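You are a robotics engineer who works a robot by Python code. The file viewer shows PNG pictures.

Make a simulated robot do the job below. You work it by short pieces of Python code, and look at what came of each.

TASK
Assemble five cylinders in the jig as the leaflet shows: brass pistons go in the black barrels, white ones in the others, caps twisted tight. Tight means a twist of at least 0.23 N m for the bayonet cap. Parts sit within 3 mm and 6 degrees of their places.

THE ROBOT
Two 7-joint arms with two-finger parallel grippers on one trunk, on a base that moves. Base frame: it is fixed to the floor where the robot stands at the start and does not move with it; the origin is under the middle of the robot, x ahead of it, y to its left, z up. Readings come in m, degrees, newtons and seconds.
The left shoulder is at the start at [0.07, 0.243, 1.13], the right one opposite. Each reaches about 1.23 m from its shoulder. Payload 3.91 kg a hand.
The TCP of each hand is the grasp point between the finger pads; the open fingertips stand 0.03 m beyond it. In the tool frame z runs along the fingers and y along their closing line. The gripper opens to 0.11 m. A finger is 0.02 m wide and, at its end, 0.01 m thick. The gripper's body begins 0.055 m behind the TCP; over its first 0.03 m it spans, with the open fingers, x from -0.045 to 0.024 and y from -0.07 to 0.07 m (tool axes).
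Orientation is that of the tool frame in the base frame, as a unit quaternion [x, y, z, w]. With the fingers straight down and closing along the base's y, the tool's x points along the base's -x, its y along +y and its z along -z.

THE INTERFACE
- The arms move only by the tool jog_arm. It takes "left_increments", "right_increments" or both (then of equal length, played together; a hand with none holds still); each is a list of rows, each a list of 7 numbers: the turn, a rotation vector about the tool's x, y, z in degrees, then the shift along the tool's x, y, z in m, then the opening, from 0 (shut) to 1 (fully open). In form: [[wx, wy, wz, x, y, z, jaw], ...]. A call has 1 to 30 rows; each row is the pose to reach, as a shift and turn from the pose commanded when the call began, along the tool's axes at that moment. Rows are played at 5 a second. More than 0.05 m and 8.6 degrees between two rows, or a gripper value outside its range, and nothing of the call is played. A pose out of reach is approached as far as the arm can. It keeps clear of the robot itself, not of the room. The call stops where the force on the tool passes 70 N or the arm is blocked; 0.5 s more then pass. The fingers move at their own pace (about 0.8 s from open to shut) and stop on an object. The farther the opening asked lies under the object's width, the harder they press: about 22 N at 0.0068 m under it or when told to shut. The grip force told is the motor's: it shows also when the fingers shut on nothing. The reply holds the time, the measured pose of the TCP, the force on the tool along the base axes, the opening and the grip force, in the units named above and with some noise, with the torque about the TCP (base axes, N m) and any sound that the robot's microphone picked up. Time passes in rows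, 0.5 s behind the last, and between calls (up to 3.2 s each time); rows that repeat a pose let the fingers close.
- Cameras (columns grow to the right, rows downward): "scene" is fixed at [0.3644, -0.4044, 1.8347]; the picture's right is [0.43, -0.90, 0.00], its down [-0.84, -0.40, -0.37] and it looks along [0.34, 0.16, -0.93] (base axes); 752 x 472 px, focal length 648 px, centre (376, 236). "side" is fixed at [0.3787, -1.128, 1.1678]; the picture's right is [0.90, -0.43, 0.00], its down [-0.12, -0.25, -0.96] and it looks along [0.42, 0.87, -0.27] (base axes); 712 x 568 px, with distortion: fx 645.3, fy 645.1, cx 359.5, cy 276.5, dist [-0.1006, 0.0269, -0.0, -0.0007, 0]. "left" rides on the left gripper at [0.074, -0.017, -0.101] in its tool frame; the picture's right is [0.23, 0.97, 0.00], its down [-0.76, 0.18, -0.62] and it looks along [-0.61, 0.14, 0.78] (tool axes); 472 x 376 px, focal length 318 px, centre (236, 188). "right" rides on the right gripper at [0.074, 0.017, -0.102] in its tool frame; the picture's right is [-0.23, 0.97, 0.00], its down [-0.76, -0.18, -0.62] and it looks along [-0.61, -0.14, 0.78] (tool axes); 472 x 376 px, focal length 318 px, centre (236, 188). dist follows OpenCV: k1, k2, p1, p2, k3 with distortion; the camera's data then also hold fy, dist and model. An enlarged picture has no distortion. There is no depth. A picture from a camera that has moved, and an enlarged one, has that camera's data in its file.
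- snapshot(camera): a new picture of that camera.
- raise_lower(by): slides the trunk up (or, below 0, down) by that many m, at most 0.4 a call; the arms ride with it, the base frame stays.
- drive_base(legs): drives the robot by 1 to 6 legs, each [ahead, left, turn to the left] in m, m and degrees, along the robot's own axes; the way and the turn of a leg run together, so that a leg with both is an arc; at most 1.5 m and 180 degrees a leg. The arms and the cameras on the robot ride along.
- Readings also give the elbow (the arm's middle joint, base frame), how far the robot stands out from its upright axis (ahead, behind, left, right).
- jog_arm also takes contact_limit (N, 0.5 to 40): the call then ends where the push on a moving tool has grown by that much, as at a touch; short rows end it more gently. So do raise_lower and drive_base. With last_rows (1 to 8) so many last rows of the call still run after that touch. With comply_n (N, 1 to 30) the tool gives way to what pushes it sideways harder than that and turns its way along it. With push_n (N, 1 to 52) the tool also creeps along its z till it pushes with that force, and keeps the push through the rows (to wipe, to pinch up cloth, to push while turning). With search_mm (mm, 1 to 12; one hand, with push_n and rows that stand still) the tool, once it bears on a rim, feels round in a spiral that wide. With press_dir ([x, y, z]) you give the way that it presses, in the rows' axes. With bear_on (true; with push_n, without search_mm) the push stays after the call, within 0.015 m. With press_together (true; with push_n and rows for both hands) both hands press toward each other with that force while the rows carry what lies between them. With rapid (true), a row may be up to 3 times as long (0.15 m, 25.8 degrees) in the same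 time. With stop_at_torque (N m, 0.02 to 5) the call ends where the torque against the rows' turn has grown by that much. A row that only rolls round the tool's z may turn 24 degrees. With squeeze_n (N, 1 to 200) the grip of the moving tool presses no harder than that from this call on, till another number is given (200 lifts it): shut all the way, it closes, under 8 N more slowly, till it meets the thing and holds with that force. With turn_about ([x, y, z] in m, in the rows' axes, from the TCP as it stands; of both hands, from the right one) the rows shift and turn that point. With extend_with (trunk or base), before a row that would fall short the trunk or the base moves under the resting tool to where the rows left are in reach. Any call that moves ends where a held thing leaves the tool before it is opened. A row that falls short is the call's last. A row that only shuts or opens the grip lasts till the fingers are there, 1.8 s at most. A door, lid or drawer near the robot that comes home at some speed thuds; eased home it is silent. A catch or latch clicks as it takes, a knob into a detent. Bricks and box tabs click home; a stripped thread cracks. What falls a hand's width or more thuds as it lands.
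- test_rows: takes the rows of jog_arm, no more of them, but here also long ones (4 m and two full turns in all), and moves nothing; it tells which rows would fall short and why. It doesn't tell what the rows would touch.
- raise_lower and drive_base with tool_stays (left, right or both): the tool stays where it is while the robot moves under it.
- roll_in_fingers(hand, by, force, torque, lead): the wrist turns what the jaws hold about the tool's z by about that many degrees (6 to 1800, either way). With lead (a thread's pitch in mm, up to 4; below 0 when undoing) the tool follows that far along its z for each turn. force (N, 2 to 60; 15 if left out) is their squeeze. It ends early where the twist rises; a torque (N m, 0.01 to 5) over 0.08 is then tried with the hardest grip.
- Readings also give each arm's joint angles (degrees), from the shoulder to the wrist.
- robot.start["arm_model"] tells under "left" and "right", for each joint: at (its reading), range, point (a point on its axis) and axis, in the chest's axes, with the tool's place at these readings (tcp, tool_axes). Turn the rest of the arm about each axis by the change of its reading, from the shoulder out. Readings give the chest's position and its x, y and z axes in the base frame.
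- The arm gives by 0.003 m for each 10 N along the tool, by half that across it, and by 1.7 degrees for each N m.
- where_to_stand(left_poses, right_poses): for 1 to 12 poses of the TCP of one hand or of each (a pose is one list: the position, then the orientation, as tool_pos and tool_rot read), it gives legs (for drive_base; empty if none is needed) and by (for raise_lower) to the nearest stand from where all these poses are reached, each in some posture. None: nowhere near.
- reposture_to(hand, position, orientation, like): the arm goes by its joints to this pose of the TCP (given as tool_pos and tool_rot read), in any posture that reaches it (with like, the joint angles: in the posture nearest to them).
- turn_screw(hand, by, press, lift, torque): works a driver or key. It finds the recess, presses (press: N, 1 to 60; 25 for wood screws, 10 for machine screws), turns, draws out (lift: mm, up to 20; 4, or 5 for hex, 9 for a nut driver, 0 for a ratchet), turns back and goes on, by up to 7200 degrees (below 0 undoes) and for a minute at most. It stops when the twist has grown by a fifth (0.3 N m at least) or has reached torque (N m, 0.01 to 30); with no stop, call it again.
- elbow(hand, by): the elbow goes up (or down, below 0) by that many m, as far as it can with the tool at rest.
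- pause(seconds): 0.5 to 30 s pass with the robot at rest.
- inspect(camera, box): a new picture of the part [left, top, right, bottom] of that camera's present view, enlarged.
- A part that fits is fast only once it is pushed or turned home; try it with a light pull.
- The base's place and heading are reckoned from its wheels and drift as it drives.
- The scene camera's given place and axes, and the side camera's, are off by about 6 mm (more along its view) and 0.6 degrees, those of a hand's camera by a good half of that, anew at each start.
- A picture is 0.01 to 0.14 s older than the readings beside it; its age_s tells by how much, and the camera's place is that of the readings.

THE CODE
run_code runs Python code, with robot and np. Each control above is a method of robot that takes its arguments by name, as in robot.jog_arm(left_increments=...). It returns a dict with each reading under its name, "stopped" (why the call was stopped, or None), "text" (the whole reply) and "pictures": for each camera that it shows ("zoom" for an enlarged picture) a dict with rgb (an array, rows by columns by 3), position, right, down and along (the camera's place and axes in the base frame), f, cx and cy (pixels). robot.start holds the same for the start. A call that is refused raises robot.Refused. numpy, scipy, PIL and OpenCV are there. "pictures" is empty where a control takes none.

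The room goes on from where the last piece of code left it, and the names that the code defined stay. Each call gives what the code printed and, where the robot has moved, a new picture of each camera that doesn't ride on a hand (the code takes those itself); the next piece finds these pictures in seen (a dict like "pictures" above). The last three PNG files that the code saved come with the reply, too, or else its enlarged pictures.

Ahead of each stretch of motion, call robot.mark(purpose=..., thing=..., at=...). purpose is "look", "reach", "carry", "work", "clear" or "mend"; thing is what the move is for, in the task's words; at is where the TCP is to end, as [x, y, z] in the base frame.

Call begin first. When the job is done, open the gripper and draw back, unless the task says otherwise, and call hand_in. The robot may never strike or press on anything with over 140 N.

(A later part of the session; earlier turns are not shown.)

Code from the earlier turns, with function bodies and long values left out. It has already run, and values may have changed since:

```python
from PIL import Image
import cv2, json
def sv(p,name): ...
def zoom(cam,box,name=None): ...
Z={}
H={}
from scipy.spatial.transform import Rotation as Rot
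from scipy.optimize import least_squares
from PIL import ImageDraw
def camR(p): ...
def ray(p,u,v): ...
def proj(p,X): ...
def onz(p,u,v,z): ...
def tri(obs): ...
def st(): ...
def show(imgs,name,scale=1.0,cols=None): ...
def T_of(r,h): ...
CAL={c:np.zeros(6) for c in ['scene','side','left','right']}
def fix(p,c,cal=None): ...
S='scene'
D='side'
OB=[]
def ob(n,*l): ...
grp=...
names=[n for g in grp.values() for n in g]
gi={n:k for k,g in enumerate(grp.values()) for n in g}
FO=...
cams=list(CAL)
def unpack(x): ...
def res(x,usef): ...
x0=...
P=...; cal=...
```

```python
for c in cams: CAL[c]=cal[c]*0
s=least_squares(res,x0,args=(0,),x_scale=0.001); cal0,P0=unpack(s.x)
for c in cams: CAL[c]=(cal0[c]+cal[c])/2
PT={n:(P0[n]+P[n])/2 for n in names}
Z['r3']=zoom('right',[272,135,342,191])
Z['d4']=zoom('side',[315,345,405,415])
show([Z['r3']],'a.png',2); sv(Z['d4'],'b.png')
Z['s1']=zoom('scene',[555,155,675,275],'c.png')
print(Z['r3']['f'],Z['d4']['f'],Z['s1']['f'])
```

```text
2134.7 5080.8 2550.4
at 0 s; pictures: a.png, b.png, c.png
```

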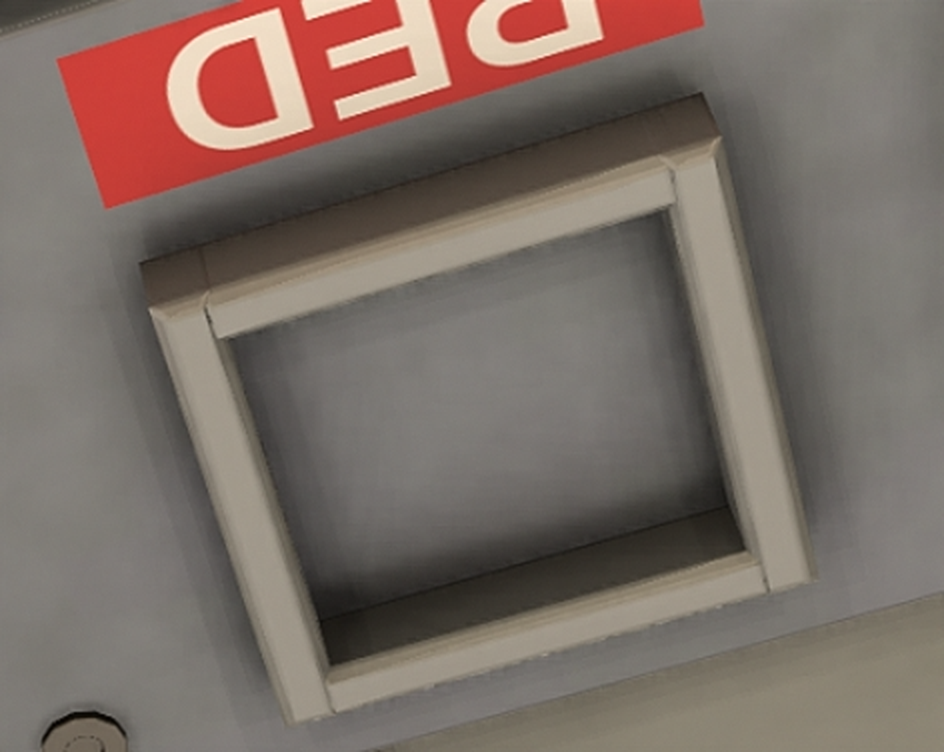

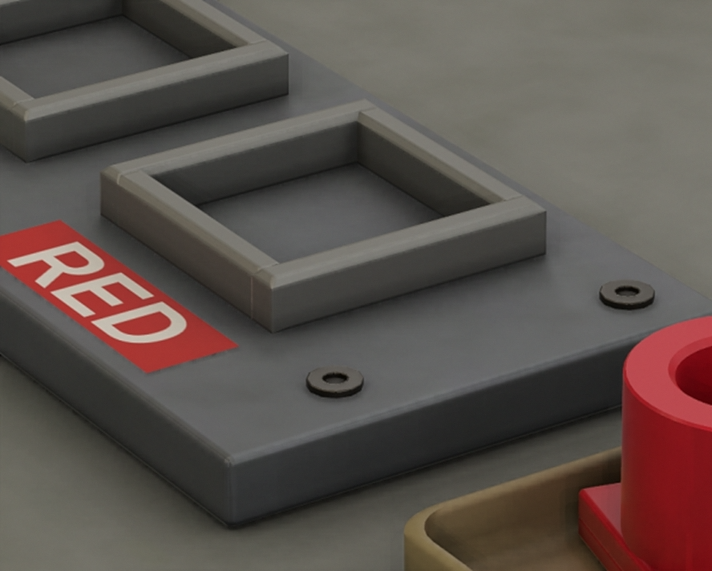

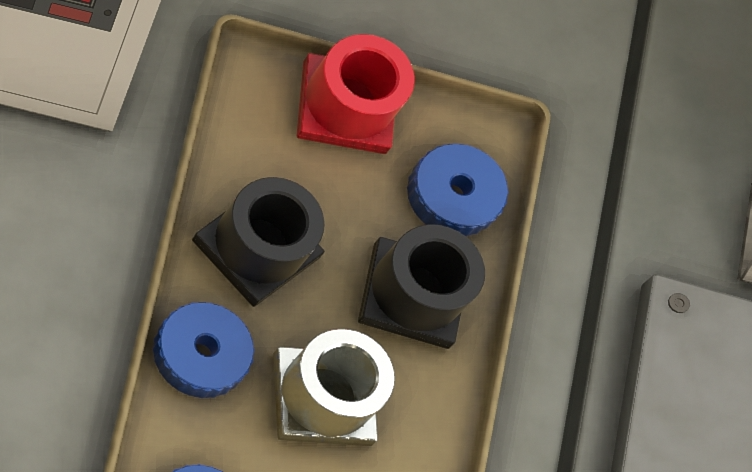

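```python
def F(k):
    c={'r':'right','l':'left','s':S,'d':D}[k[0]]; return fix(Z[k],c)
def vert(p,X,u,v):
    # height of pixel (u,v) on the vertical through X
    o,d=ray(p,u,v); t=((X[:2]-o[:2])@d[:2])/(d[:2]@d[:2]); return (o+t*d)[2]
zp=PT['scrC'][2]-0.001; print('plate',zp)
p=F('d4')
A=onz(p,271,333,zp);B=onz(p,546,253,zp);C=onz(p,101,218,zp)
print('outer',A,B,C,np.linalg.norm(A-B),np.linalg.norm(A-C), 'wall top',vert(p,A,271,282)-zp, vert(p,A,271,270)-zp)
I=onz(p,359,161,zp); print('inner far corner',I, vert(p,I,359,121)-zp, vert(p,I,359,111)-zp)
E=onz(p,231,462,zp); print('plate thick',zp-vert(p,E,231,528))
p=F('r3')
a=onz(p,141/2,262/2,zp);b=onz(p,702/2,92/2,zp); print('outer r',a,b,np.linalg.norm(a-b),np.degrees(np.arctan2(*(b-a)[[1,0]])))
c=[onz(p,u/2,v/2,zp+0.007) for u,v in [(233,337),(667,208),(747,551),(330,665)]]
print(np.array(c),[np.linalg.norm(c[i]-c[i-1]) for i in range(4)],np.mean(c,0))
# barrel R1
p=F('d1'); zb=PT['bR1'][2]; X=PT['bR1']
print('barrel OD',np.linalg.norm(onz(p,81,97,zb)-onz(p,282,97,zb)),'chamfer ID',np.linalg.norm(onz(p,115,96,zb)-onz(p,248,96,zb)),'bore',np.linalg.norm(onz(p,121,98,zb)-onz(p,242,98,zb)))
for zt in [0.808,0.809,0.810,0.811]:
    c=[onz(p,u,v,zt) for u,v in [(49,183),(122,277),(311,243)]]
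    print(zt,(c[0]+c[2])/2-X,np.linalg.norm(c[0]-c[1]),np.linalg.norm(c[2]-c[1]),np.degrees(np.arctan2(*(c[2]-c[1])[[1,0]])),np.degrees(np.arctan2(*(c[0]-c[1])[[1,0]])),'bottom',vert(p,c[1],123,308))
zc=PT['c1'][2]
print('cap OD',np.linalg.norm(onz(p,177,340,zc)-onz(p,399,340,zc)),'hole',np.linalg.norm(onz(p,257,331,zc)-onz(p,319,331,zc)),np.linalg.norm(onz(p,263,334,zc)-onz(p,313,334,zc)))
e=onz(p,450,183,zc); print('cap h',zc,vert(p,e,450,237))
p=F('d3'); X=PT['pW2']; dist=np.linalg.norm(X-p['position']); dep=(X-p['position'])@p['along']
print('rod',26*dep/p['f'],'head',72*dep/p['f'],'headtop',vert(p,X,605,315),'bottom',vert(p,X,606,335),'top',X[2])
print('spring OD',58*0.985*dep/p['f'])
# barrel yaws from scene
p=F('s1')
for n,(a,b) in {'bR2':((297,137),(388,153)),'bK1':((193,238),(254,305)),'bK2':((359,322),(452,348)),'bS':((279,441),(376,445))}.items():
    A=onz(p,*a,0.803);B=onz(p,*b,0.803); print(n,np.linalg.norm(A-B),np.degrees(np.arctan2(*(B-A)[[1,0]]))%90)
p=F('r1'); A=onz(p,92,147,0.802);B=onz(p,262,134,0.802); print('bR1',np.linalg.norm(A-B),np.degrees(np.arctan2(*(B-A)[[1,0]]))%90)
p=F('sJ')
for u,v in [(130,148),(249,186),(369,223),(491,261),(616,299)]: print(onz(p,u,v,zp+0.008))
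print('leaflet',onz(fix(robot.start['pictures']['scene'],S),319,131,0.80),onz(fix(robot.start['pictures']['scene'],S),548,187,0.80),tri([(fix(robot.start['pictures']['scene'],S),609,21),(fix(robot.start['pictures']['side'],D),591,165)]))
for n in names: print(n,PT[n])
```

```text
plate 0.809831400411163
outer [ 0.6855 -0.4645  0.8098] [ 0.7383 -0.4578  0.8098] [ 0.6783 -0.4132  0.8098] 0.05328598310152937 0.05180478113092036 wall top 0.008826148898034458 0.010894940077739723
inner far corner [ 0.7268 -0.4115  0.8098] 0.007393612906035019 0.009236451465342577
plate thick 0.010994682006043255
outer r [ 0.6858 -0.4645  0.8098] [ 0.6789 -0.412   0.8098] 0.05298334451858817 97.49749329632336
[[ 0.6914 -0.4574  0.8168]
 [ 0.6861 -0.417   0.8168]
 [ 0.7271 -0.4118  0.8168]
 [ 0.7322 -0.4527  0.8168]] [np.float64(0.04113873302453247), np.float64(0.04073935088595779), np.float64(0.04140151104315179), np.float64(0.041291172496602205)] [ 0.7092 -0.4347  0.8168]
barrel OD 0.03918595626296059 chamfer ID 0.02594356561334517 bore 0.02357633330378694
0.808 [ 0.0012  0.002  -0.0268] 0.03980979997607074 0.039836494526919126 -6.735030339624679 82.07579265233721 bottom 0.8013679015153455
0.809 [ 0.0002  0.0004 -0.0258] 0.03969929909290616 0.039725919547138965 -6.735030339624638 82.07579265233707 bottom 0.8023863103679454
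0.81 [-0.0008 -0.0012 -0.0248] 0.039588798209741344 0.0396153445673587 -6.735030339624775 82.0757926523372 bottom 0.8034047192205452
0.811 [-0.0017 -0.0028 -0.0238] 0.039478297326577 0.039504769587578634 -6.735030339624555 82.0757926523371 bottom 0.8044231280731452
cap OD 0.040479915011727804 hole 0.011355634723575623 0.009144172328331613
cap h 0.813809735376795 0.8019676913388823
rod 0.008158718255113613 head 0.022593373629545388 headtop 0.8083054072124451 bottom 0.8016762650368237 top 0.8510857768700196
spring OD 0.017927214381332334
bR2 0.040105727344612464 14.059894809163993
bK1 0.03902042725766462 61.43799426069471
bK2 0.0402059816733656 7.970154657625969
bS 0.04088822757734092 22.8284482057972
bR1 0.03953612192999995 82.62729964089104
[ 0.6685 -0.1253  0.8178]
[ 0.6776 -0.2036  0.8178]
[ 0.6875 -0.2807  0.8178]
[ 0.6971 -0.358   0.8178]
[ 0.7073 -0.4355  0.8178]
leaflet [ 0.8698 -0.0496  0.8   ] [ 0.9414 -0.4646  0.8   ] (array([ 1.0866, -0.4389,  1.0622]), [0.0005757033792696698, 0.0005757033792697789])
scrA [ 0.6904 -0.0735  0.8108]
scrB [ 0.6348 -0.0814  0.8108]
scrC [ 0.7422 -0.4781  0.8108]
scrD [ 0.6866 -0.4852  0.8108]
pB1 [0.6306 0.0568 0.8511]
pW1 [0.6664 0.0835 0.8511]
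pB2 [ 0.7081 -0.0158  0.8511]
pW2 [0.7679 0.0161 0.8511]
pW3 [0.8085 0.0964 0.8511]
bR2 [ 0.9933 -0.5546  0.8348]
bK1 [ 0.91   -0.5417  0.8348]
bK2 [ 0.9182 -0.6093  0.8348]
bS [ 0.8565 -0.589   0.8348]
bR1 [ 0.7218 -0.5531  0.8348]
c1 [ 0.7125 -0.6086  0.8138]
c2 [ 0.7669 -0.6377  0.8138]
c3 [ 0.7828 -0.5578  0.8138]
c4 [ 0.8532 -0.5353  0.8138]
c5 [ 0.9719 -0.6115  0.8138]
sp3 [ 0.8259 -0.007   0.8204]
at 0 s; pictures: none, as the robot has not moved
```

```python
R0=np.array([[-1,0,0],[0,1,0],[0,0,-1.]])
def Ryaw(psi): return Rot.from_euler('z',psi,degrees=True).as_matrix()@R0
def yaw_of(R): return np.degrees(np.arctan2(-R[1,0],-R[0,0]))
CMD={h:list(T_of(robot.start,h))+[1.0] for h in ['left','right']}
LAST={'r':robot.start}; LOG=[]
def row(h,p,R,j):
    p0,Rc,_=CMD[h]
    return [float(a) for a in list(np.degrees(Rot.from_matrix(Rc.T@R).as_rotvec()))+list(Rc.T@(np.array(p)-p0))+[j]]
def plan(h,wps,psi=None,op=None,v=0.045,acc=0.018,blend=0.03,n=None,rot_span=(0,1),op_span=(0,1),vend=0.0):
    p0,Rc,j0=CMD[h]; pts=[np.array(p0)]+[np.array(w,float) for w in wps]
    path=[pts[0]]
    for i in range(1,len(pts)-1):
        a,b,c=pts[i-1],pts[i],pts[i+1]; la,lc=np.linalg.norm(b-a),np.linalg.norm(c-b)
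        if la<1e-5 or lc<1e-5: continue
        ra=min(blend,la*(0.5 if i>1 else 0.7)); rc=min(blend,lc*(0.5 if i<len(pts)-2 else 0.7))
        A=b+(a-b)/la*ra; C=b+(c-b)/lc*rc
        for t in np.linspace(0,1,15): path.append((1-t)**2*A+2*t*(1-t)*b+t*t*C)
    path.append(pts[-1]); path=np.array(path)
    s=np.r_[0,np.cumsum(np.linalg.norm(np.diff(path,axis=0),axis=1))]+np.arange(len(path))*1e-9; L=s[-1]
    R1=Rc if psi is None else (Ryaw(psi) if np.isscalar(psi) else psi)
    rv=Rot.from_matrix(Rc.T@R1).as_rotvec(); ang=np.degrees(np.linalg.norm(rv))
    j1=j0 if op is None else op/0.11
    def prof(N):
        t=(np.arange(N)+0.5); w=np.minimum(1,np.minimum(t,N-t)/max(1e-6,min(N/2,v/acc)))
        return np.cumsum(w)/w.sum()
    def span(u,sp): 
        x=np.clip((u-sp[0])/(sp[1]-sp[0]),0,1); return x
    N=n or 2
    while True:
        u=prof(N); du=np.diff(np.r_[0,u]); dr=np.diff(np.r_[0,span(u,rot_span)])
        if (du.max()*L<=v and dr.max()*ang<=8.0 and (np.abs(np.diff(np.r_[0,du,0])).max()*L<=acc*1.3)) or N>=30: break
        N+=1
    poses=[]
    for k in u:
        p=np.array([np.interp(k*L,s,path[:,i]) for i in range(3)])
        poses.append((p,Rc@Rot.from_rotvec(rv*span(k,rot_span)).as_matrix(),float(j0+(j1-j0)*span(k,op_span))))
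    return poses
def rep(r,hs):
    for h in hs:
        p,R=T_of(r,h); e=Rot.from_matrix(R@CMD[h][1].T).as_rotvec()
        print(h,'t',r['time_s'],'pos',p,'err mm',np.round((p-CMD[h][0])*1000,1),'yaw %.2f'%yaw_of(R),'rerr',np.round(np.degrees(e),2),'F',r[h+'_ft_force'],'T',r[h+'_wrist_torque'],'open',r[h+'_opening'],'grip',r[h+'_gripper_force'],'stop',r['stopped'])
def run(P,verbose=False,**kw):
    n=max(len(v) for v in P.values()); a={}
    for h,ps in P.items():
        ps=ps+[ps[-1]]*(n-len(ps)); a[h+'_increments']=[row(h,*q) for q in ps]
    r=robot.jog_arm(**a,**kw); LAST['r']=r
    for h,ps in P.items():
        CMD[h]=[np.array(ps[-1][0]),ps[-1][1],ps[-1][2]]
    rep(r,P.keys()); LOG.append((r['time_s'],{h:[np.copy(x) for x in CMD[h]] for h in P},{k:v for k,v in r.items() if k!='pictures'}))
    if verbose or r['stopped']: print(r['text'])
    return r
def test(h,poses):
    r=robot.test_rows(**{h+'_increments':[row(h,p,Ryaw(a),0.5) for p,a in poses]}); print(r['text'])
JY=7.3; ju=np.array([-np.sin(np.radians(JY)),np.cos(np.radians(JY))])
PK={5-i:np.array([0.7090,-0.4348])+ju*0.078*i for i in range(5)}; print(PK)
test('right',[([.7218,-.5531,.85],-7.4),([*PK[5],.86],7.3),([.9182,-.6093,.85],8),([*PK[4],.86],7.3),([.8565,-.589,.85],22.8),([*PK[3],.86],7.3),([.91,-.5417,.85],-28.6),([*PK[2],.86],7.3),([.9933,-.5546,.85],0),([*PK[1],.86],-7)])
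test('left',[([.6664,.0835,.87],0),([*PK[5],.88],-10),([.63,.057,.87],0),([*PK[4],.88],-10),([.9,0.0,.85],0)])
```

```text
{5: array([ 0.709 , -0.4348]), 4: array([ 0.6991, -0.3574]), 3: array([ 0.6892, -0.2801]), 2: array([ 0.6793, -0.2027]), 1: array([ 0.6694, -0.1253])}
right hand would fall short: row 3, 5, 6, 9 (row 3: joint 7 at its end (1 is at the shoulder); short by 0.046 m and 0.0 degrees; another posture of the arm reaches the last pose; with extend_with the robot looks for a place from which the rows are in reach)
every row is in reach
at 0 s; pictures: scene, side
```

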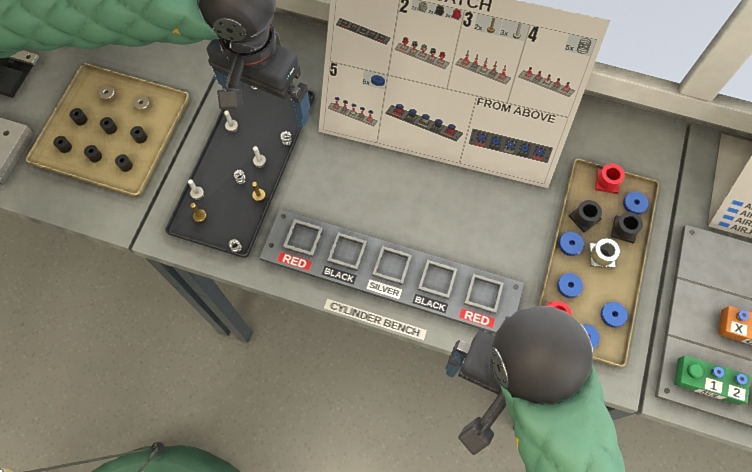

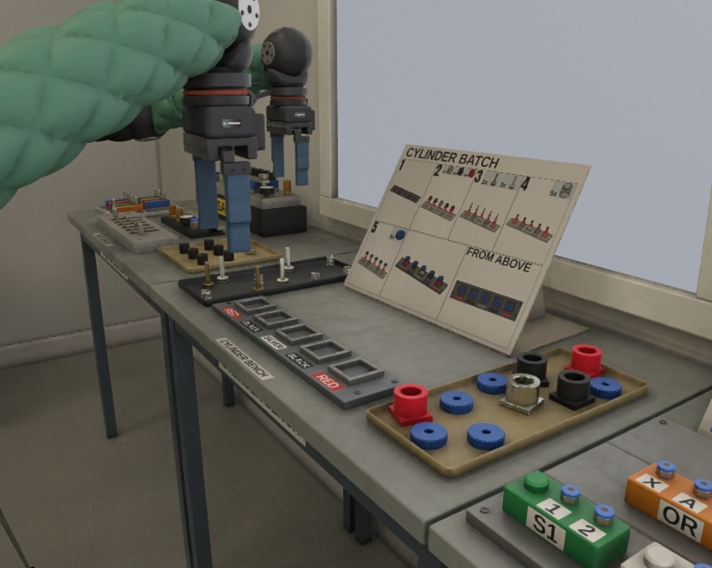

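```python
d=-25
test('right',[([.7218,-.5531,.85],-7.4+d),([*PK[5],.86],7.3+d),([.9182,-.6093,.85],8+d),([*PK[4],.86],7.3+d),([.8565,-.589,.85],22.8+d-10),([*PK[3],.86],7.3+d-10),([.91,-.5417,.85],-28.6),([*PK[2],.86],7.3),([.9933,-.5546,.85],14+d-10),([*PK[1],.86],7.3+d-10)])
test('right',[([.9182,-.6093,.85],-10),([.8565,-.589,.85],0),([.9933,-.5546,.85],-10)])
# overlay finger footprints on plan view
import matplotlib; matplotlib.use('Agg')
```

```text
every row is in reach
every row is in reach
Traceback (most recent call last):
  File "code13", line 6, in <module>
    import matplotlib; matplotlib.use('Agg')
    ^^^^^^^^^^^^^^^^^
ModuleNotFoundError: No module named 'matplotlib'
at 0 s; pictures: scene, side
```

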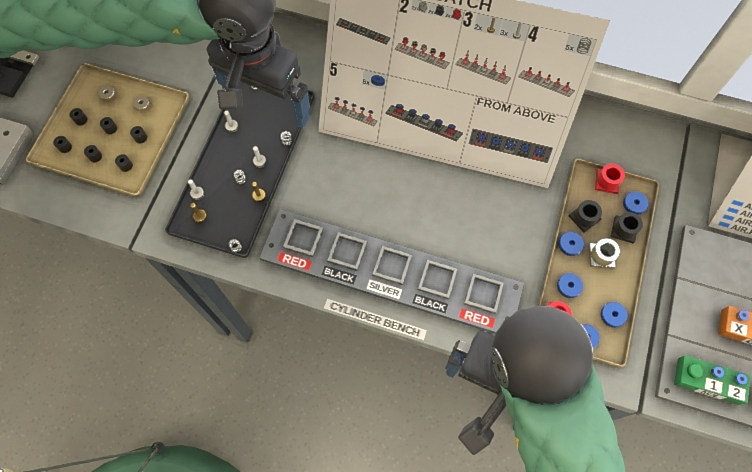

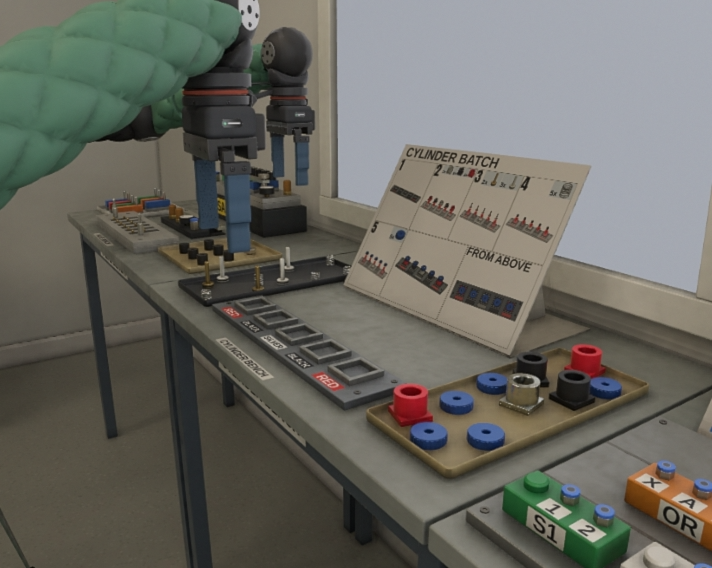

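```python
robot.mark(purpose='reach',thing='red barrel',at=[0.7218,-0.5531,0.850])
r=run({'right':plan('right',[[0.7218,-0.5531,0.95],[0.7218,-0.5531,0.90]],psi=-37.4,op=0.058,blend=0.04)},verbose=True)
def snap(c,key):
    p=robot.snapshot(camera=c)['pictures'][c]; Z[key]=p; return p
p=snap('right','r10'); show([p],'a.png',2)
t,R=T_of(r,'right'); print(R.T@(p['position']-t)); print(camR(p)@R); print(camR(H['right0'])@T_of(robot.start,'right')[1])
print(r['pictures'].keys())
```

```text
right t 3.3 pos [ 0.7194 -0.5514  0.9028] err mm [-2.4  1.7  2.8] yaw -37.45 rerr [ 0.   -0.   -0.05] F [0.8, 1.0, 1.0] T [-0.02, -0.05, 0.0] open 0.0575 grip 0.1 stop None
time_s: 3.3
left_tool_pos: [0.7726, -0.0322, 1.0388]
left_tool_rot: [0.0, 1.0, 0.001, -0.001]
left_ft_force: [-0.4, -0.7, 0.8]
left_wrist_torque: [0.02, 0.0, -0.02]
left_opening: 0.11
left_gripper_force: 0.1
left_joint angles: [87.7, 23.3, -75.5, 96.2, -91.1, 103.6, -107.5]
left_elbow: [0.5823, 0.4207, 1.1179]
right_tool_pos: [0.7194, -0.5514, 0.9028]
right_tool_rot: [0.321, 0.947, 0.0, 0.0]
right_ft_force: [0.8, 1.0, 1.0]
right_wrist_torque: [-0.02, -0.05, 0.0]
right_opening: 0.0575
right_gripper_force: 0.1
right_joint angles: [48.6, 68.4, -41.1, 102.7, -102.3, 101.7, -115.9]
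right_elbow: [0.2538, -0.737, 1.0033]
right joints allow a turn about the tool's z of: [290.0, -50.0]
trunk travel left (down, up): [-0.575, 0.365]
robot x, y, heading: [0.0003, 0.002, 0.0]
stands out: [0.829, 0.27, 0.504, 0.832]
chest position: [0.0109, -0.0037, 1.1305]
chest axes: [[1.0, 0.0, -0.0095], [0.0, 1.0, 0.0035], [0.0095, -0.0035, 0.9999]]
[ 0.0737  0.0152 -0.1009]
[[-0.2274  0.9739  0.0018]
 [-0.7612 -0.1765 -0.624 ]
 [-0.6074 -0.1432  0.7814]]
[[-0.2272  0.9739 -0.0007]
 [-0.7616 -0.1781 -0.6231]
 [-0.607  -0.141   0.7821]]
dict_keys([])
at 3 s; pictures: scene, side, a.png
```

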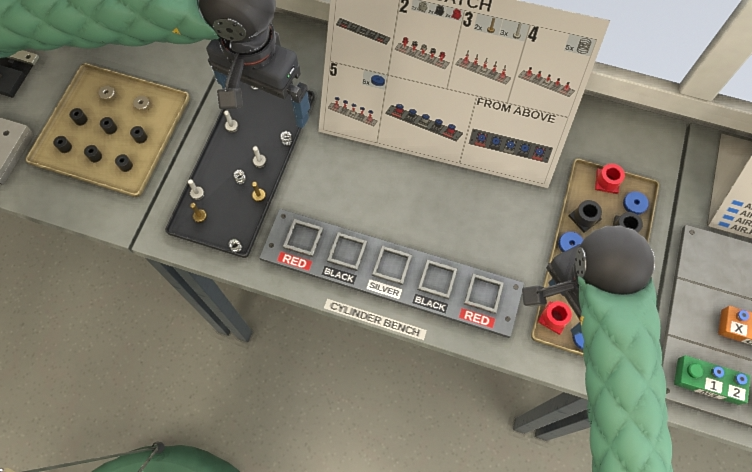

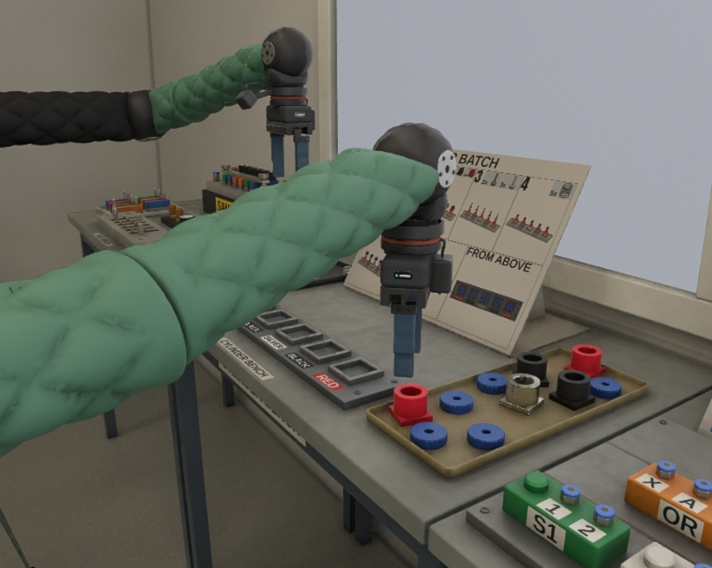

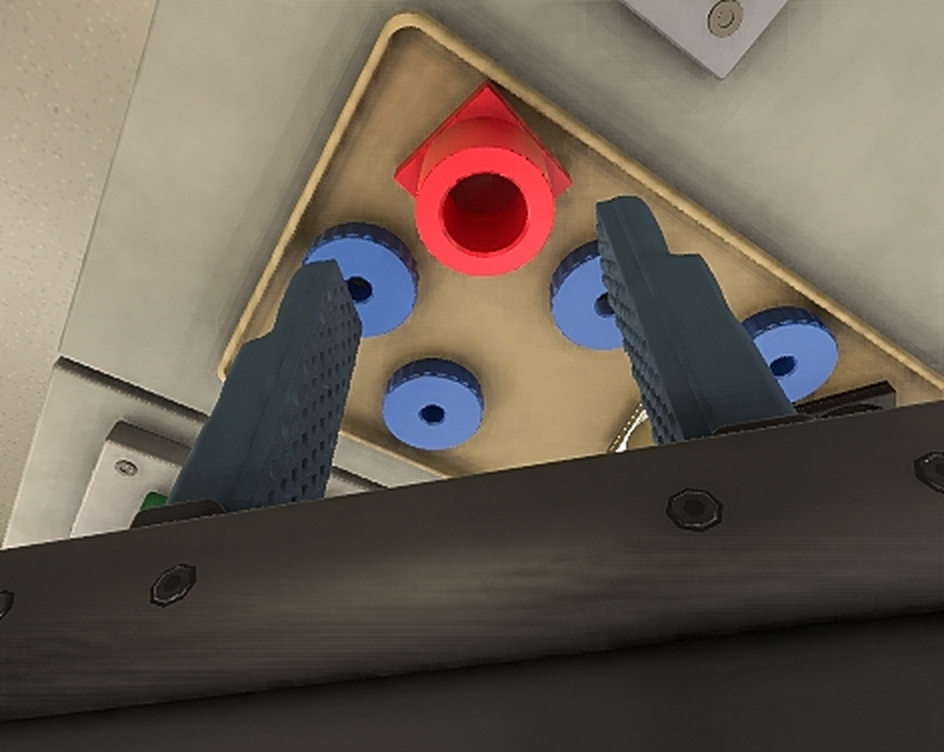

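```python
p=snap('right','r11'); print(Z['r10']['position'],p['position'])
Z['r12']=zoom('right',[175,30,315,142]); Z['r13']=zoom('right',[130,100,270,230]); Z['r14']=zoom('right',[260,90,430,226]); Z['r15']=zoom('right',[320,0,400,50])
show([Z['r12'],Z['r13'],Z['r14'],Z['r15']],'a.png',1.5,cols=2)
Z['d10']=zoom('side',[345,335,465,431],'b.png')
for k in ['r12','r13','r14','r15']: print(Z[k]['position'],Z[k]['f'])
```

```text
[ 0.6701 -0.4945  1.0037] [ 0.6701 -0.4945  1.0037]
[ 0.6701 -0.4945  1.0037] 1067.3
[ 0.6701 -0.4945  1.0037] 919.5
[ 0.6701 -0.4945  1.0037] 879.0
[ 0.6701 -0.4945  1.0037] 1875.8
at 3 s; pictures: a.png, b.png
```

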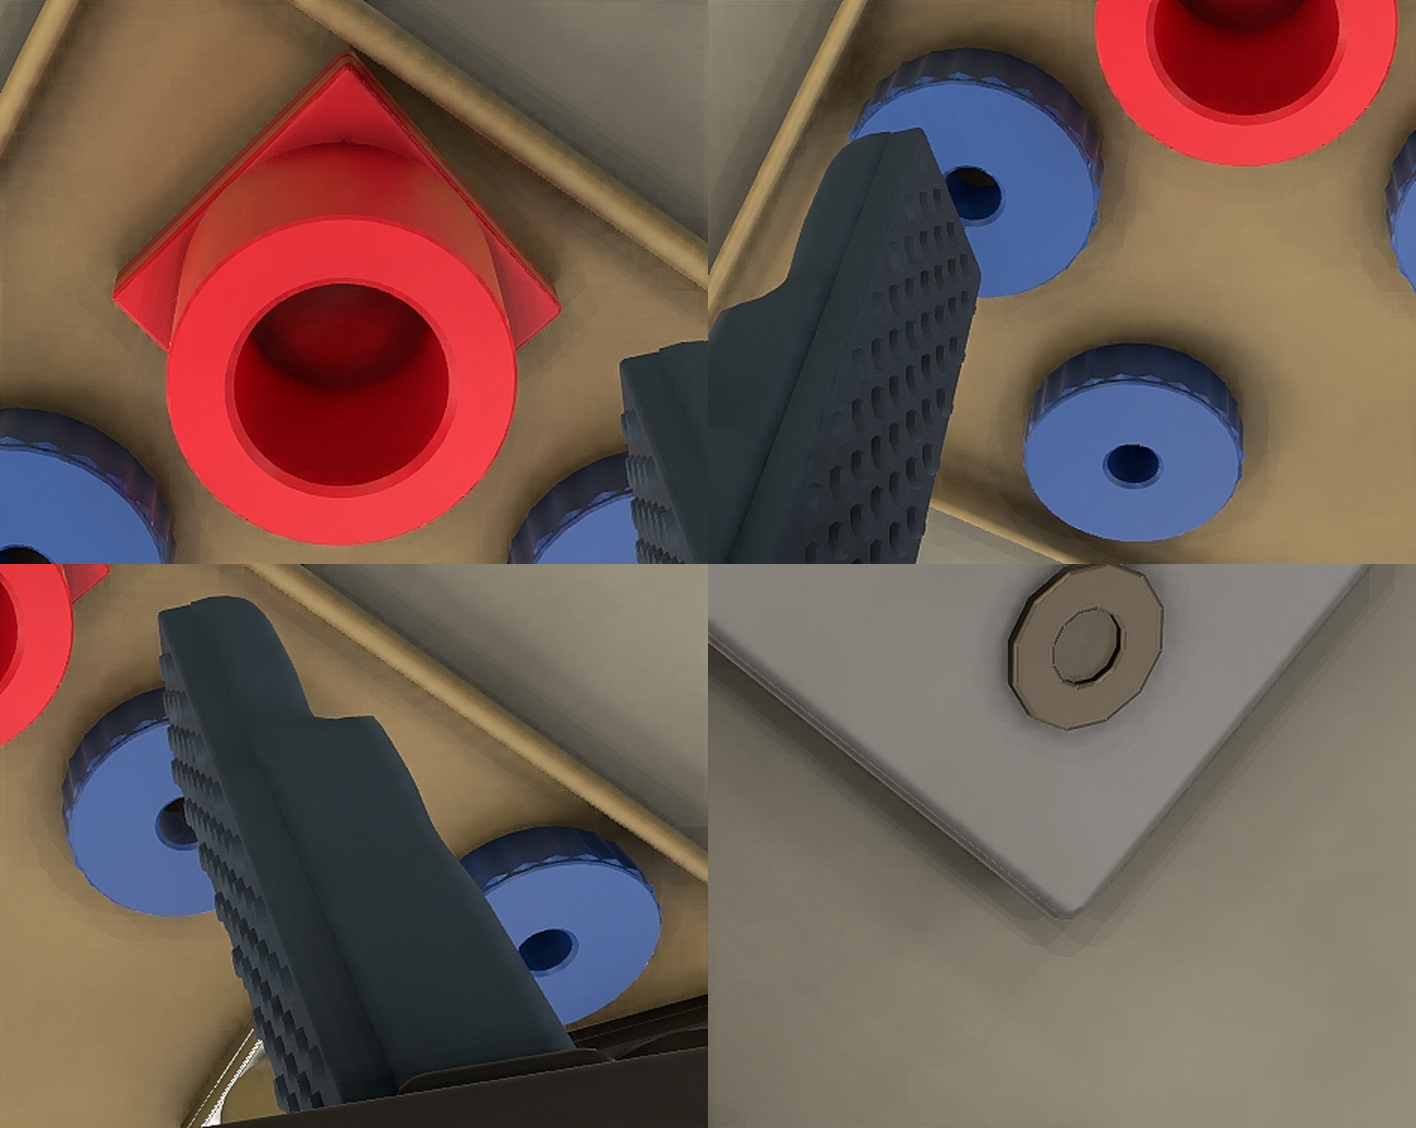

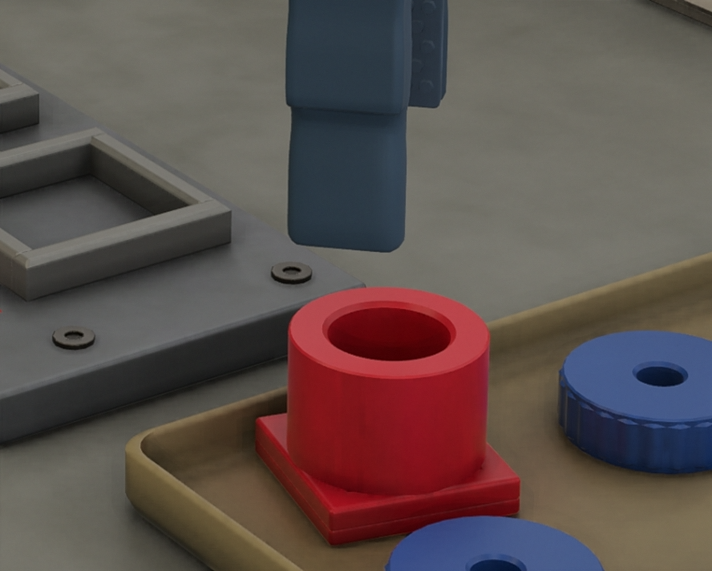

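```python
def prep(p,sig=1.0):
    k=('_g',sig)
    if k not in p: p[k]=cv2.GaussianBlur(np.sqrt(np.asarray(p['rgb'],np.float32)/255.)*255,(0,0),sig)
    return p[k]
def edge_search(p,uv,nr,w,sig=1.0,pol=None):
    g=prep(p,sig); ts=np.arange(-w-1,w+1.01,0.5)
    X=(uv[:,0:1]+nr[:,0:1]*ts-0.5).astype(np.float32); Y=(uv[:,1:2]+nr[:,1:2]*ts-0.5).astype(np.float32)
    tg=np.c_[-nr[:,1],nr[:,0]]
    s=sum(cv2.remap(g,X+np.float32(k)*tg[:,0:1].astype(np.float32),Y+np.float32(k)*tg[:,1:2].astype(np.float32),cv2.INTER_LINEAR,borderMode=cv2.BORDER_REPLICATE) for k in (-1.5,0,1.5))/3
    d=s[:,2:]-s[:,:-2]; m=np.linalg.norm(d,axis=2); t=ts[1:-1]
    if pol is not None: m=np.maximum(0,pol[:,None]*d.sum(2)/1.7)*(pol[:,None]!=0)+m*(pol[:,None]==0)
    mw=m*np.exp(-0.5*(t/(w*1.0))**2); i=np.clip(mw.argmax(1),1,len(t)-2); k=np.arange(len(uv))
    a,b,c=m[k,i-1],m[k,i],m[k,i+1]; den=a-2*b+c
    off=t[i]+0.5*np.clip(np.where(den<-1e-6,0.5*(a-c)/np.where(den<-1e-6,den,-1),0),-1,1)
    Hh,W=g.shape[:2]; ok=(uv[:,0]>3)&(uv[:,0]<W-3)&(uv[:,1]>3)&(uv[:,1]<Hh-3)&(b>1.5)
    return off,b,ok
def fit(p,model,x0,ws=(12,6,3),prior=None,mask=None,sig=1.0,pol=None):
    # model(x)-> P,T (points, tangents)
    x=np.array(x0,float)
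    for w in ws:
        P,T=model(x); uv=proj(p,P); tg=proj(p,P+T*1e-4)-uv; tg/=np.linalg.norm(tg,axis=1)[:,None]+1e-12; nr=np.c_[tg[:,1],-tg[:,0]]
        off,b,ok=edge_search(p,uv,nr,w,sig,pol)
        if mask is not None: ok&=mask(uv,P)
        m=uv+nr*off[:,None]; wt=np.minimum(1,b/(np.median(b[ok])+1e-6))[ok]
        def f(y):
            r=((proj(p,model(y)[0])-m)*nr).sum(1)[ok]*wt
            return r if prior is None else np.r_[r,(y-np.array(x0))/np.array(prior)]
        s=least_squares(f,x,loss='cauchy',f_scale=max(0.6,w/5),x_scale=1e-3); x=s.x
    r=((proj(p,model(x)[0])-m)*nr).sum(1)
    inl=ok&(np.abs(r)<1.5)
    return x,dict(uv=proj(p,model(x)[0]),m=m,ok=ok,inl=inl,rms=float(np.sqrt(np.mean(r[inl]**2))) if inl.any() else 9,frac=inl.sum()/max(1,ok.sum()))
def circ(c,r,n=60,a0=0,a1=360):
    a=np.radians(np.linspace(a0,a1,n,endpoint=(a1-a0)<360)); return np.array(c)+r*np.c_[np.cos(a),np.sin(a),0*a],np.c_[-np.sin(a),np.cos(a),0*a]
def seg(a,b,n=20,m=0.08):
    t=np.linspace(m,1-m,n)[:,None]; a=np.array(a);b=np.array(b); return a+(b-a)*t,np.tile((b-a)/np.linalg.norm(b-a),(n,1))
def cat(l): return np.vstack([a for a,b in l]),np.vstack([b for a,b in l])
def sq(c,half,yaw):
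    return np.array([np.array(c)+half*np.sqrt(2)*np.array([np.cos(np.radians(yaw+45+90*i)),np.sin(np.radians(yaw+45+90*i)),0]) for i in range(4)])
def draw(p,infos,scale=2,extra=None):
    im=Image.fromarray(np.asarray(p['rgb']).astype(np.uint8)); im=im.resize((int(im.width*scale),int(im.height*scale)),Image.LANCZOS); d=ImageDraw.Draw(im)
    for I in infos:
        for (u,v),ok,inl in zip(I['uv']*scale,I['ok'],I['inl']):
            if ok: d.ellipse([u-1,v-1,u+1,v+1],fill=(0,255,0) if inl else (255,255,0))
    if extra is not None:
        for u,v in np.atleast_2d(extra)*scale: d.line([u-4,v,u+4,v],fill=(255,0,255)); d.line([u,v-4,u,v+4],fill=(255,0,255))
    return np.array(im)
def fit_ring(p,X,radii,ws=(12,6,3),mask=None,pr=0.0005):
    z=X[2]
    model=lambda x: cat([circ([x[0],x[1],z],r,70 if r>0.01 else 36) for r in x[2:]])
    x,I=fit(p,model,[X[0],X[1],*radii],ws,prior=[.05,.05]+[pr]*len(radii),mask=mask)
    return np.array([x[0],x[1],z]),x[2:],I
out=[]
for k,n,uv,rad in [('r12','bR1',(342/1.5,378/1.5),[.0193,.013]),('r13','c2',(424/1.5,465/1.5),[.0195,.0055]),('r13','c1',(262/1.5,196/1.5),[.0195,.0055]),('r14','c4',(543/1.5,386/1.5),[.0195,.0055]),('r14','c3',(185/1.5,260/1.5),[.0195,.0055]),('r1','bR1',(183,294),[.0193,.013])]:
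    p=F(k); X=onz(p,*uv,PT[n][2]); X1,rr,I=fit_ring(p,X,rad,ws=(6,3,2)); print(k,n,X1,(X1-PT[n])*1000,rr*1000,I['rms'],I['frac']); out.append(draw(p,[I],1.2))
show(out,'a.png',cols=3)
```

```text
Traceback (most recent call last):
  File "code16", line 55, in <module>
    p=F(k); X=onz(p,*uv,PT[n][2]); X1,rr,I=fit_ring(p,X,rad,ws=(6,3,2)); print(k,n,X1,(X1-PT[n])*1000,rr*1000,I['rms'],I['frac']); out.append(draw(p,[I],1.2))
                                           ~~~~~~~~^^^^^^^^^^^^^^^^^^^^
  File "code16", line 51, in fit_ring
    x,I=fit(p,model,[X[0],X[1],*radii],ws,prior=[.05,.05]+[pr]*len(radii),mask=mask)
        ~~~^^^^^^^^^^^^^^^^^^^^^^^^^^^^^^^^^^^^^^^^^^^^^^^^^^^^^^^^^^^^^^^^^^^^^^^^^
  File "code16", line 29, in fit
    s=least_squares(f,x,loss='cauchy',f_scale=max(0.6,w/5),x_scale=1e-3); x=s.x
  File "code16", line 27, in f
    r=((proj(p,model(y)[0])-m)*nr).sum(1)[ok]*wt
        ~~~~~~~~~~~~~~~~~~~^~
ValueError: operands could not be broadcast together with shapes (106,2) (140,2)
at 3 s; pictures: none, as the robot has not moved
```

```python
def fit_ring(p,X,radii,ws=(12,6,3),mask=None,pr=0.0005):
    z=X[2]; ns=[70 if r>0.008 else 36 for r in radii]
    model=lambda x: cat([circ([x[0],x[1],z],r,n) for r,n in zip(x[2:],ns)])
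    x,I=fit(p,model,[X[0],X[1],*radii],ws,prior=[.05,.05]+[pr]*len(radii),mask=mask)
    return np.array([x[0],x[1],z]),x[2:],I
out=[]
for k,n,uv,rad in [('r12','bR1',(342/1.5,378/1.5),[.0193,.013]),('r13','c2',(424/1.5,465/1.5),[.0195,.0055]),('r13','c1',(262/1.5,196/1.5),[.0195,.0055]),('r14','c4',(543/1.5,386/1.5),[.0195,.0055]),('r14','c3',(185/1.5,260/1.5),[.0195,.0055]),('r1','bR1',(183,294),[.0193,.013])]:
    p=F(k); X=onz(p,*uv,PT[n][2]); X1,rr,I=fit_ring(p,X,rad,ws=(6,3,2)); print(k,n,X1,(X1-PT[n])*1000,rr*1000,I['rms'],I['frac']); out.append(draw(p,[I],1.2))
show(out,'a.png',cols=3)
```

```text
r12 bR1 [ 0.723  -0.552   0.8348] [1.1591 1.0861 0.    ] [19.748  12.0494] 0.45581493467886025 0.8571428571428571
r13 c2 [ 0.7686 -0.6376  0.8138] [1.6747 0.0971 0.    ] [19.7946  4.7429] 0.682544565991524 0.9528301886792453
r13 c1 [ 0.7138 -0.6083  0.8138] [1.3147 0.2453 0.    ] [19.5828  4.7192] 0.7392319911641705 0.8085106382978723
r14 c4 [ 0.8547 -0.5338  0.8138] [1.5392 1.511  0.    ] [19.3988  4.6502] 0.7636738502731448 0.9367088607594937
r14 c3 [ 0.7846 -0.557   0.8138] [1.8196 0.7969 0.    ] [19.368   5.1828] 0.5604316520920732 0.825
r1 bR1 [ 0.7219 -0.5531  0.8348] [0.1212 0.0482 0.    ] [19.6208 11.9557] 0.6121452023324041 0.8214285714285714
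at 3 s; pictures: a.png
```

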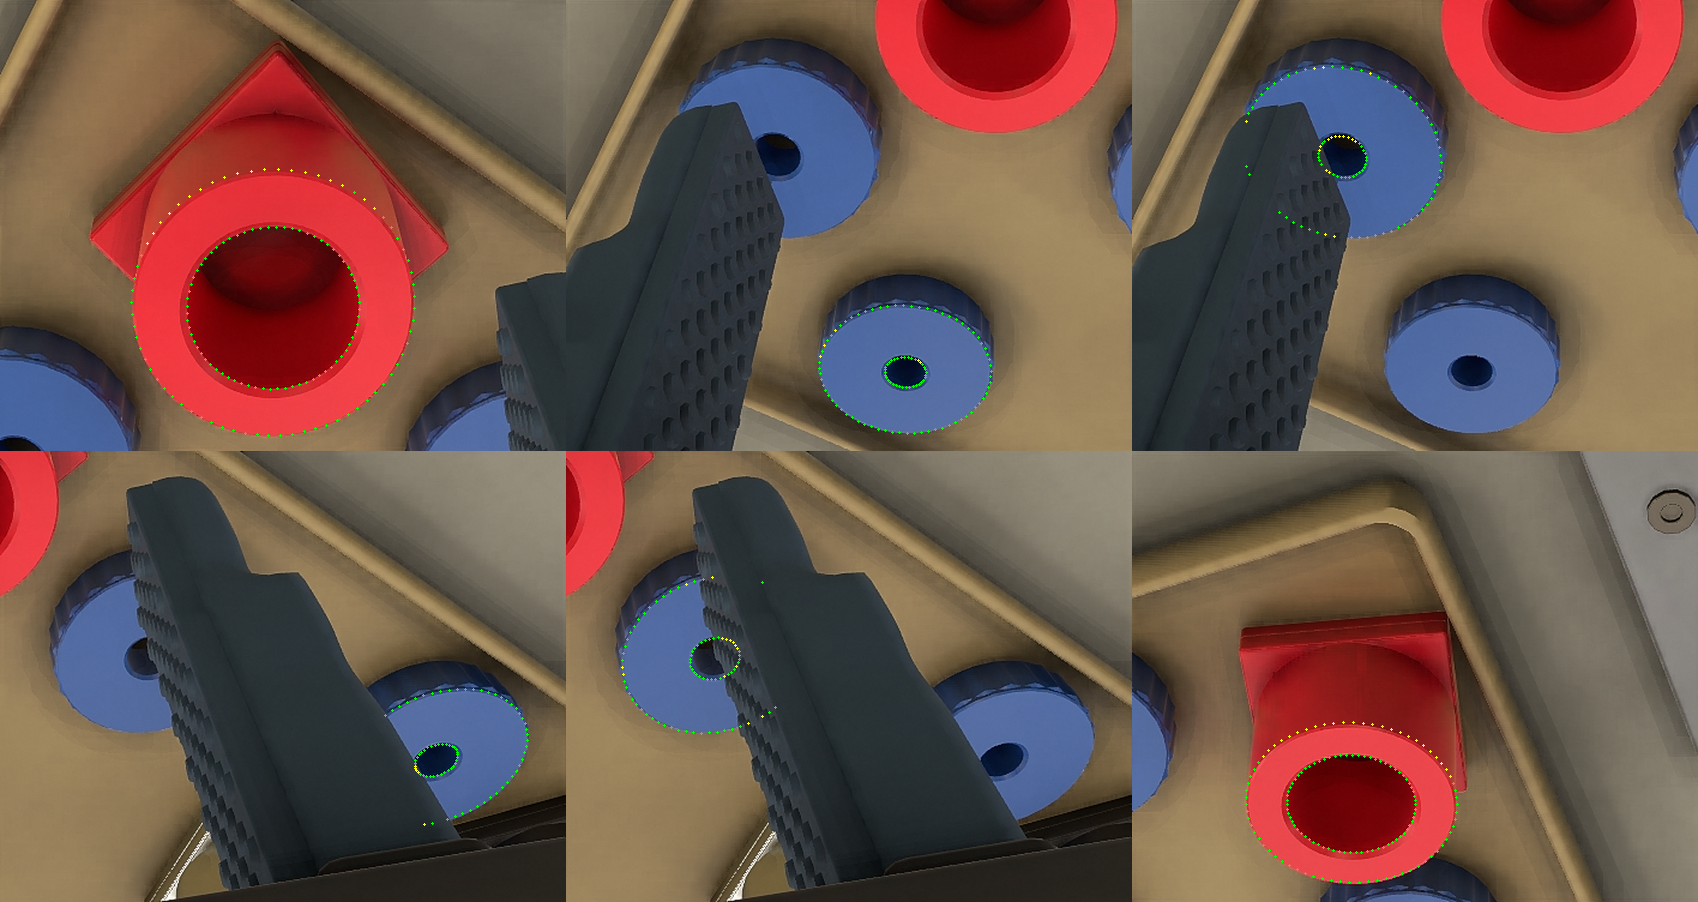

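```python
def _orth(M): U,_,Vt=np.linalg.svd(M); return U@Vt
def _mount(a):
    a=np.array(a)/np.linalg.norm(a); r=np.cross([0,0,1.],a)*-1; r/=np.linalg.norm(r); 
    if r[1]<0: r=-r
    return np.array([r,np.cross(a,r),a])
MR={'right':_mount([-0.607,-0.1417,0.782]),'left':_mount([-0.607,0.1417,0.782])}; print(MR)
MT={'right':np.array([0.074,0.017,-0.102]),'left':np.array([0.074,-0.017,-0.101])}
def tool_from(p,c):
    R=_orth(camR(p)).T@MR[c]; return np.array(p['position'])-R@MT[c],R
def fit_top(p,X,kind,ws=(6,3,2),mask=None):
    spec={'b':[(.0195,-.0003,70),(.012,-.001,70)],'c':[(.0195,-.0003,70),(.0047,-.001,36)]}[kind]; z=X[2]
    model=lambda x: cat([circ([x[0],x[1],z+dz],r*x[2],n) for r,dz,n in spec])
    x,I=fit(p,model,[X[0],X[1],1.0],ws,prior=[.05,.05,0.02],mask=mask)
    return np.array([x[0],x[1],z]),x[2],I
OB2=[o for o in OB if not (o[0][0] in 'bc')]
def addfit(k,n,kind,uv=None,ws=(6,3,2),lst=None):
    c={'r':'right','l':'left','s':S,'d':D}[k[0]]; p=F(k)
    X=PT[n] if uv is None else onz(p,*uv,PT[n][2])
    X1,sc,I=fit_top(p,X,kind,ws); u,v=proj(p,X1)[0]
    print(k,n,np.round((X1-PT[n])*1000,2),'scale %.3f rms %.2f frac %.2f'%(sc,I['rms'],I['frac']))
    (OB2 if lst is None else lst).append((n,c,Z[k],u,v)); return I
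for k,ns in {'r12':['bR1'],'r13':['c1','c2'],'r14':['c3','c4'],'r1':['bR1'],'d1':['bR1','c1','c2','c3'],'d2':['bR2','bK1','bK2','bS','c5'],'s1':['bR2','bK1','bK2','bS','c4','c5'],'sR':['c2','c3'],'dR':['c4']}.items():
    for n in ns: addfit(k,n,n[0],ws=(10,5,3,2) if k[0]=='r' else (5,3,2))
Z['r0']=H['right0']
for n in ['c1','c2','c3']: addfit('r0',n,'c',ws=(3,2))
OB2.append(('scrC','right',Z['r15'],(1086-708)/1.5,(646-564)/1.5))
OB2.append(('scrC',D,Z['d4'],627,292)); OB2.append(('scrD',D,Z['d4'],335,379))
t,R=tool_from(Z['r12'],'right'); print(t)
print(proj(F('d10'),t+np.array([[.01,-.0388,.03],[-.01,-.0388,.03],[.01,-.029,.03],[-.01,-.029,.03],[-.01,.029,.03]])@R.T))
```

```text
{'right': array([[-0.2273,  0.9738, -0.    ],
       [-0.7615, -0.1778, -0.6233],
       [-0.607 , -0.1417,  0.782 ]]), 'left': array([[ 0.2273,  0.9738, -0.    ],
       [-0.7615,  0.1778, -0.6233],
       [-0.607 ,  0.1417,  0.782 ]])}
r12 bR1 [1.44 0.78 0.  ] scale 1.010 rms 0.25 frac 0.99
r13 c1 [1.38 0.01 0.  ] scale 1.007 rms 0.60 frac 0.89
r13 c2 [ 1.98 -0.24  0.  ] scale 1.015 rms 0.44 frac 0.98
r14 c3 [1.79 0.3  0.  ] scale 0.981 rms 0.66 frac 0.84
r14 c4 [2.26 1.31 0.  ] scale 1.004 rms 0.41 frac 0.92
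r1 bR1 [ 0.88 -0.19  0.  ] scale 1.000 rms 0.26 frac 0.96
d1 bR1 [ 0.03 -0.14  0.  ] scale 0.996 rms 0.44 frac 0.82
d1 c1 [0.07 0.22 0.  ] scale 1.012 rms 0.56 frac 0.87
d1 c2 [-0.04  0.07  0.  ] scale 1.011 rms 0.52 frac 0.86
d1 c3 [0.3  0.46 0.  ] scale 0.994 rms 0.56 frac 0.78
d2 bR2 [-1.12 -1.15  0.  ] scale 0.992 rms 0.55 frac 0.86
d2 bK1 [0.03 0.07 0.  ] scale 0.990 rms 0.51 frac 0.80
d2 bK2 [-0.24 -0.3   0.  ] scale 0.992 rms 0.62 frac 0.87
d2 bS [-0.44 -0.52  0.  ] scale 1.000 rms 0.51 frac 0.84
d2 c5 [-0.39 -0.11  0.  ] scale 1.006 rms 0.56 frac 0.84
s1 bR2 [ 0.1  -0.49  0.  ] scale 0.995 rms 0.31 frac 1.00
s1 bK1 [0.86 0.49 0.  ] scale 0.995 rms 0.38 frac 0.98
s1 bK2 [ 0.49 -0.17  0.  ] scale 0.992 rms 0.38 frac 1.00
s1 bS [ 0.1  -0.52  0.  ] scale 0.996 rms 0.63 frac 0.84
s1 c4 [ 0.28 -0.29  0.  ] scale 1.000 rms 0.47 frac 0.96
s1 c5 [ 0.5  -0.08  0.  ] scale 0.999 rms 0.39 frac 0.97
sR c2 [ 0.08 -0.72  0.  ] scale 1.013 rms 0.25 frac 1.00
sR c3 [ 0.32 -0.29  0.  ] scale 1.010 rms 0.22 frac 1.00
dR c4 [ 0.02 -0.02  0.  ] scale 0.996 rms 0.47 frac 0.99
r0 c1 [ 0.77 -0.56  0.  ] scale 1.003 rms 0.28 frac 1.00
r0 c2 [ 1.2  -0.76  0.  ] scale 1.008 rms 0.27 frac 1.00
r0 c3 [1.29 0.04 0.  ] scale 0.996 rms 0.24 frac 1.00
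[ 0.7184 -0.5532  0.9018]
[[295.7264 238.9949]
 [405.2268 248.231 ]
 [303.5254 216.6643]
 [411.6149 225.6547]
 [446.2029 103.4189]]
at 3 s; pictures: none, as the robot has not moved
```

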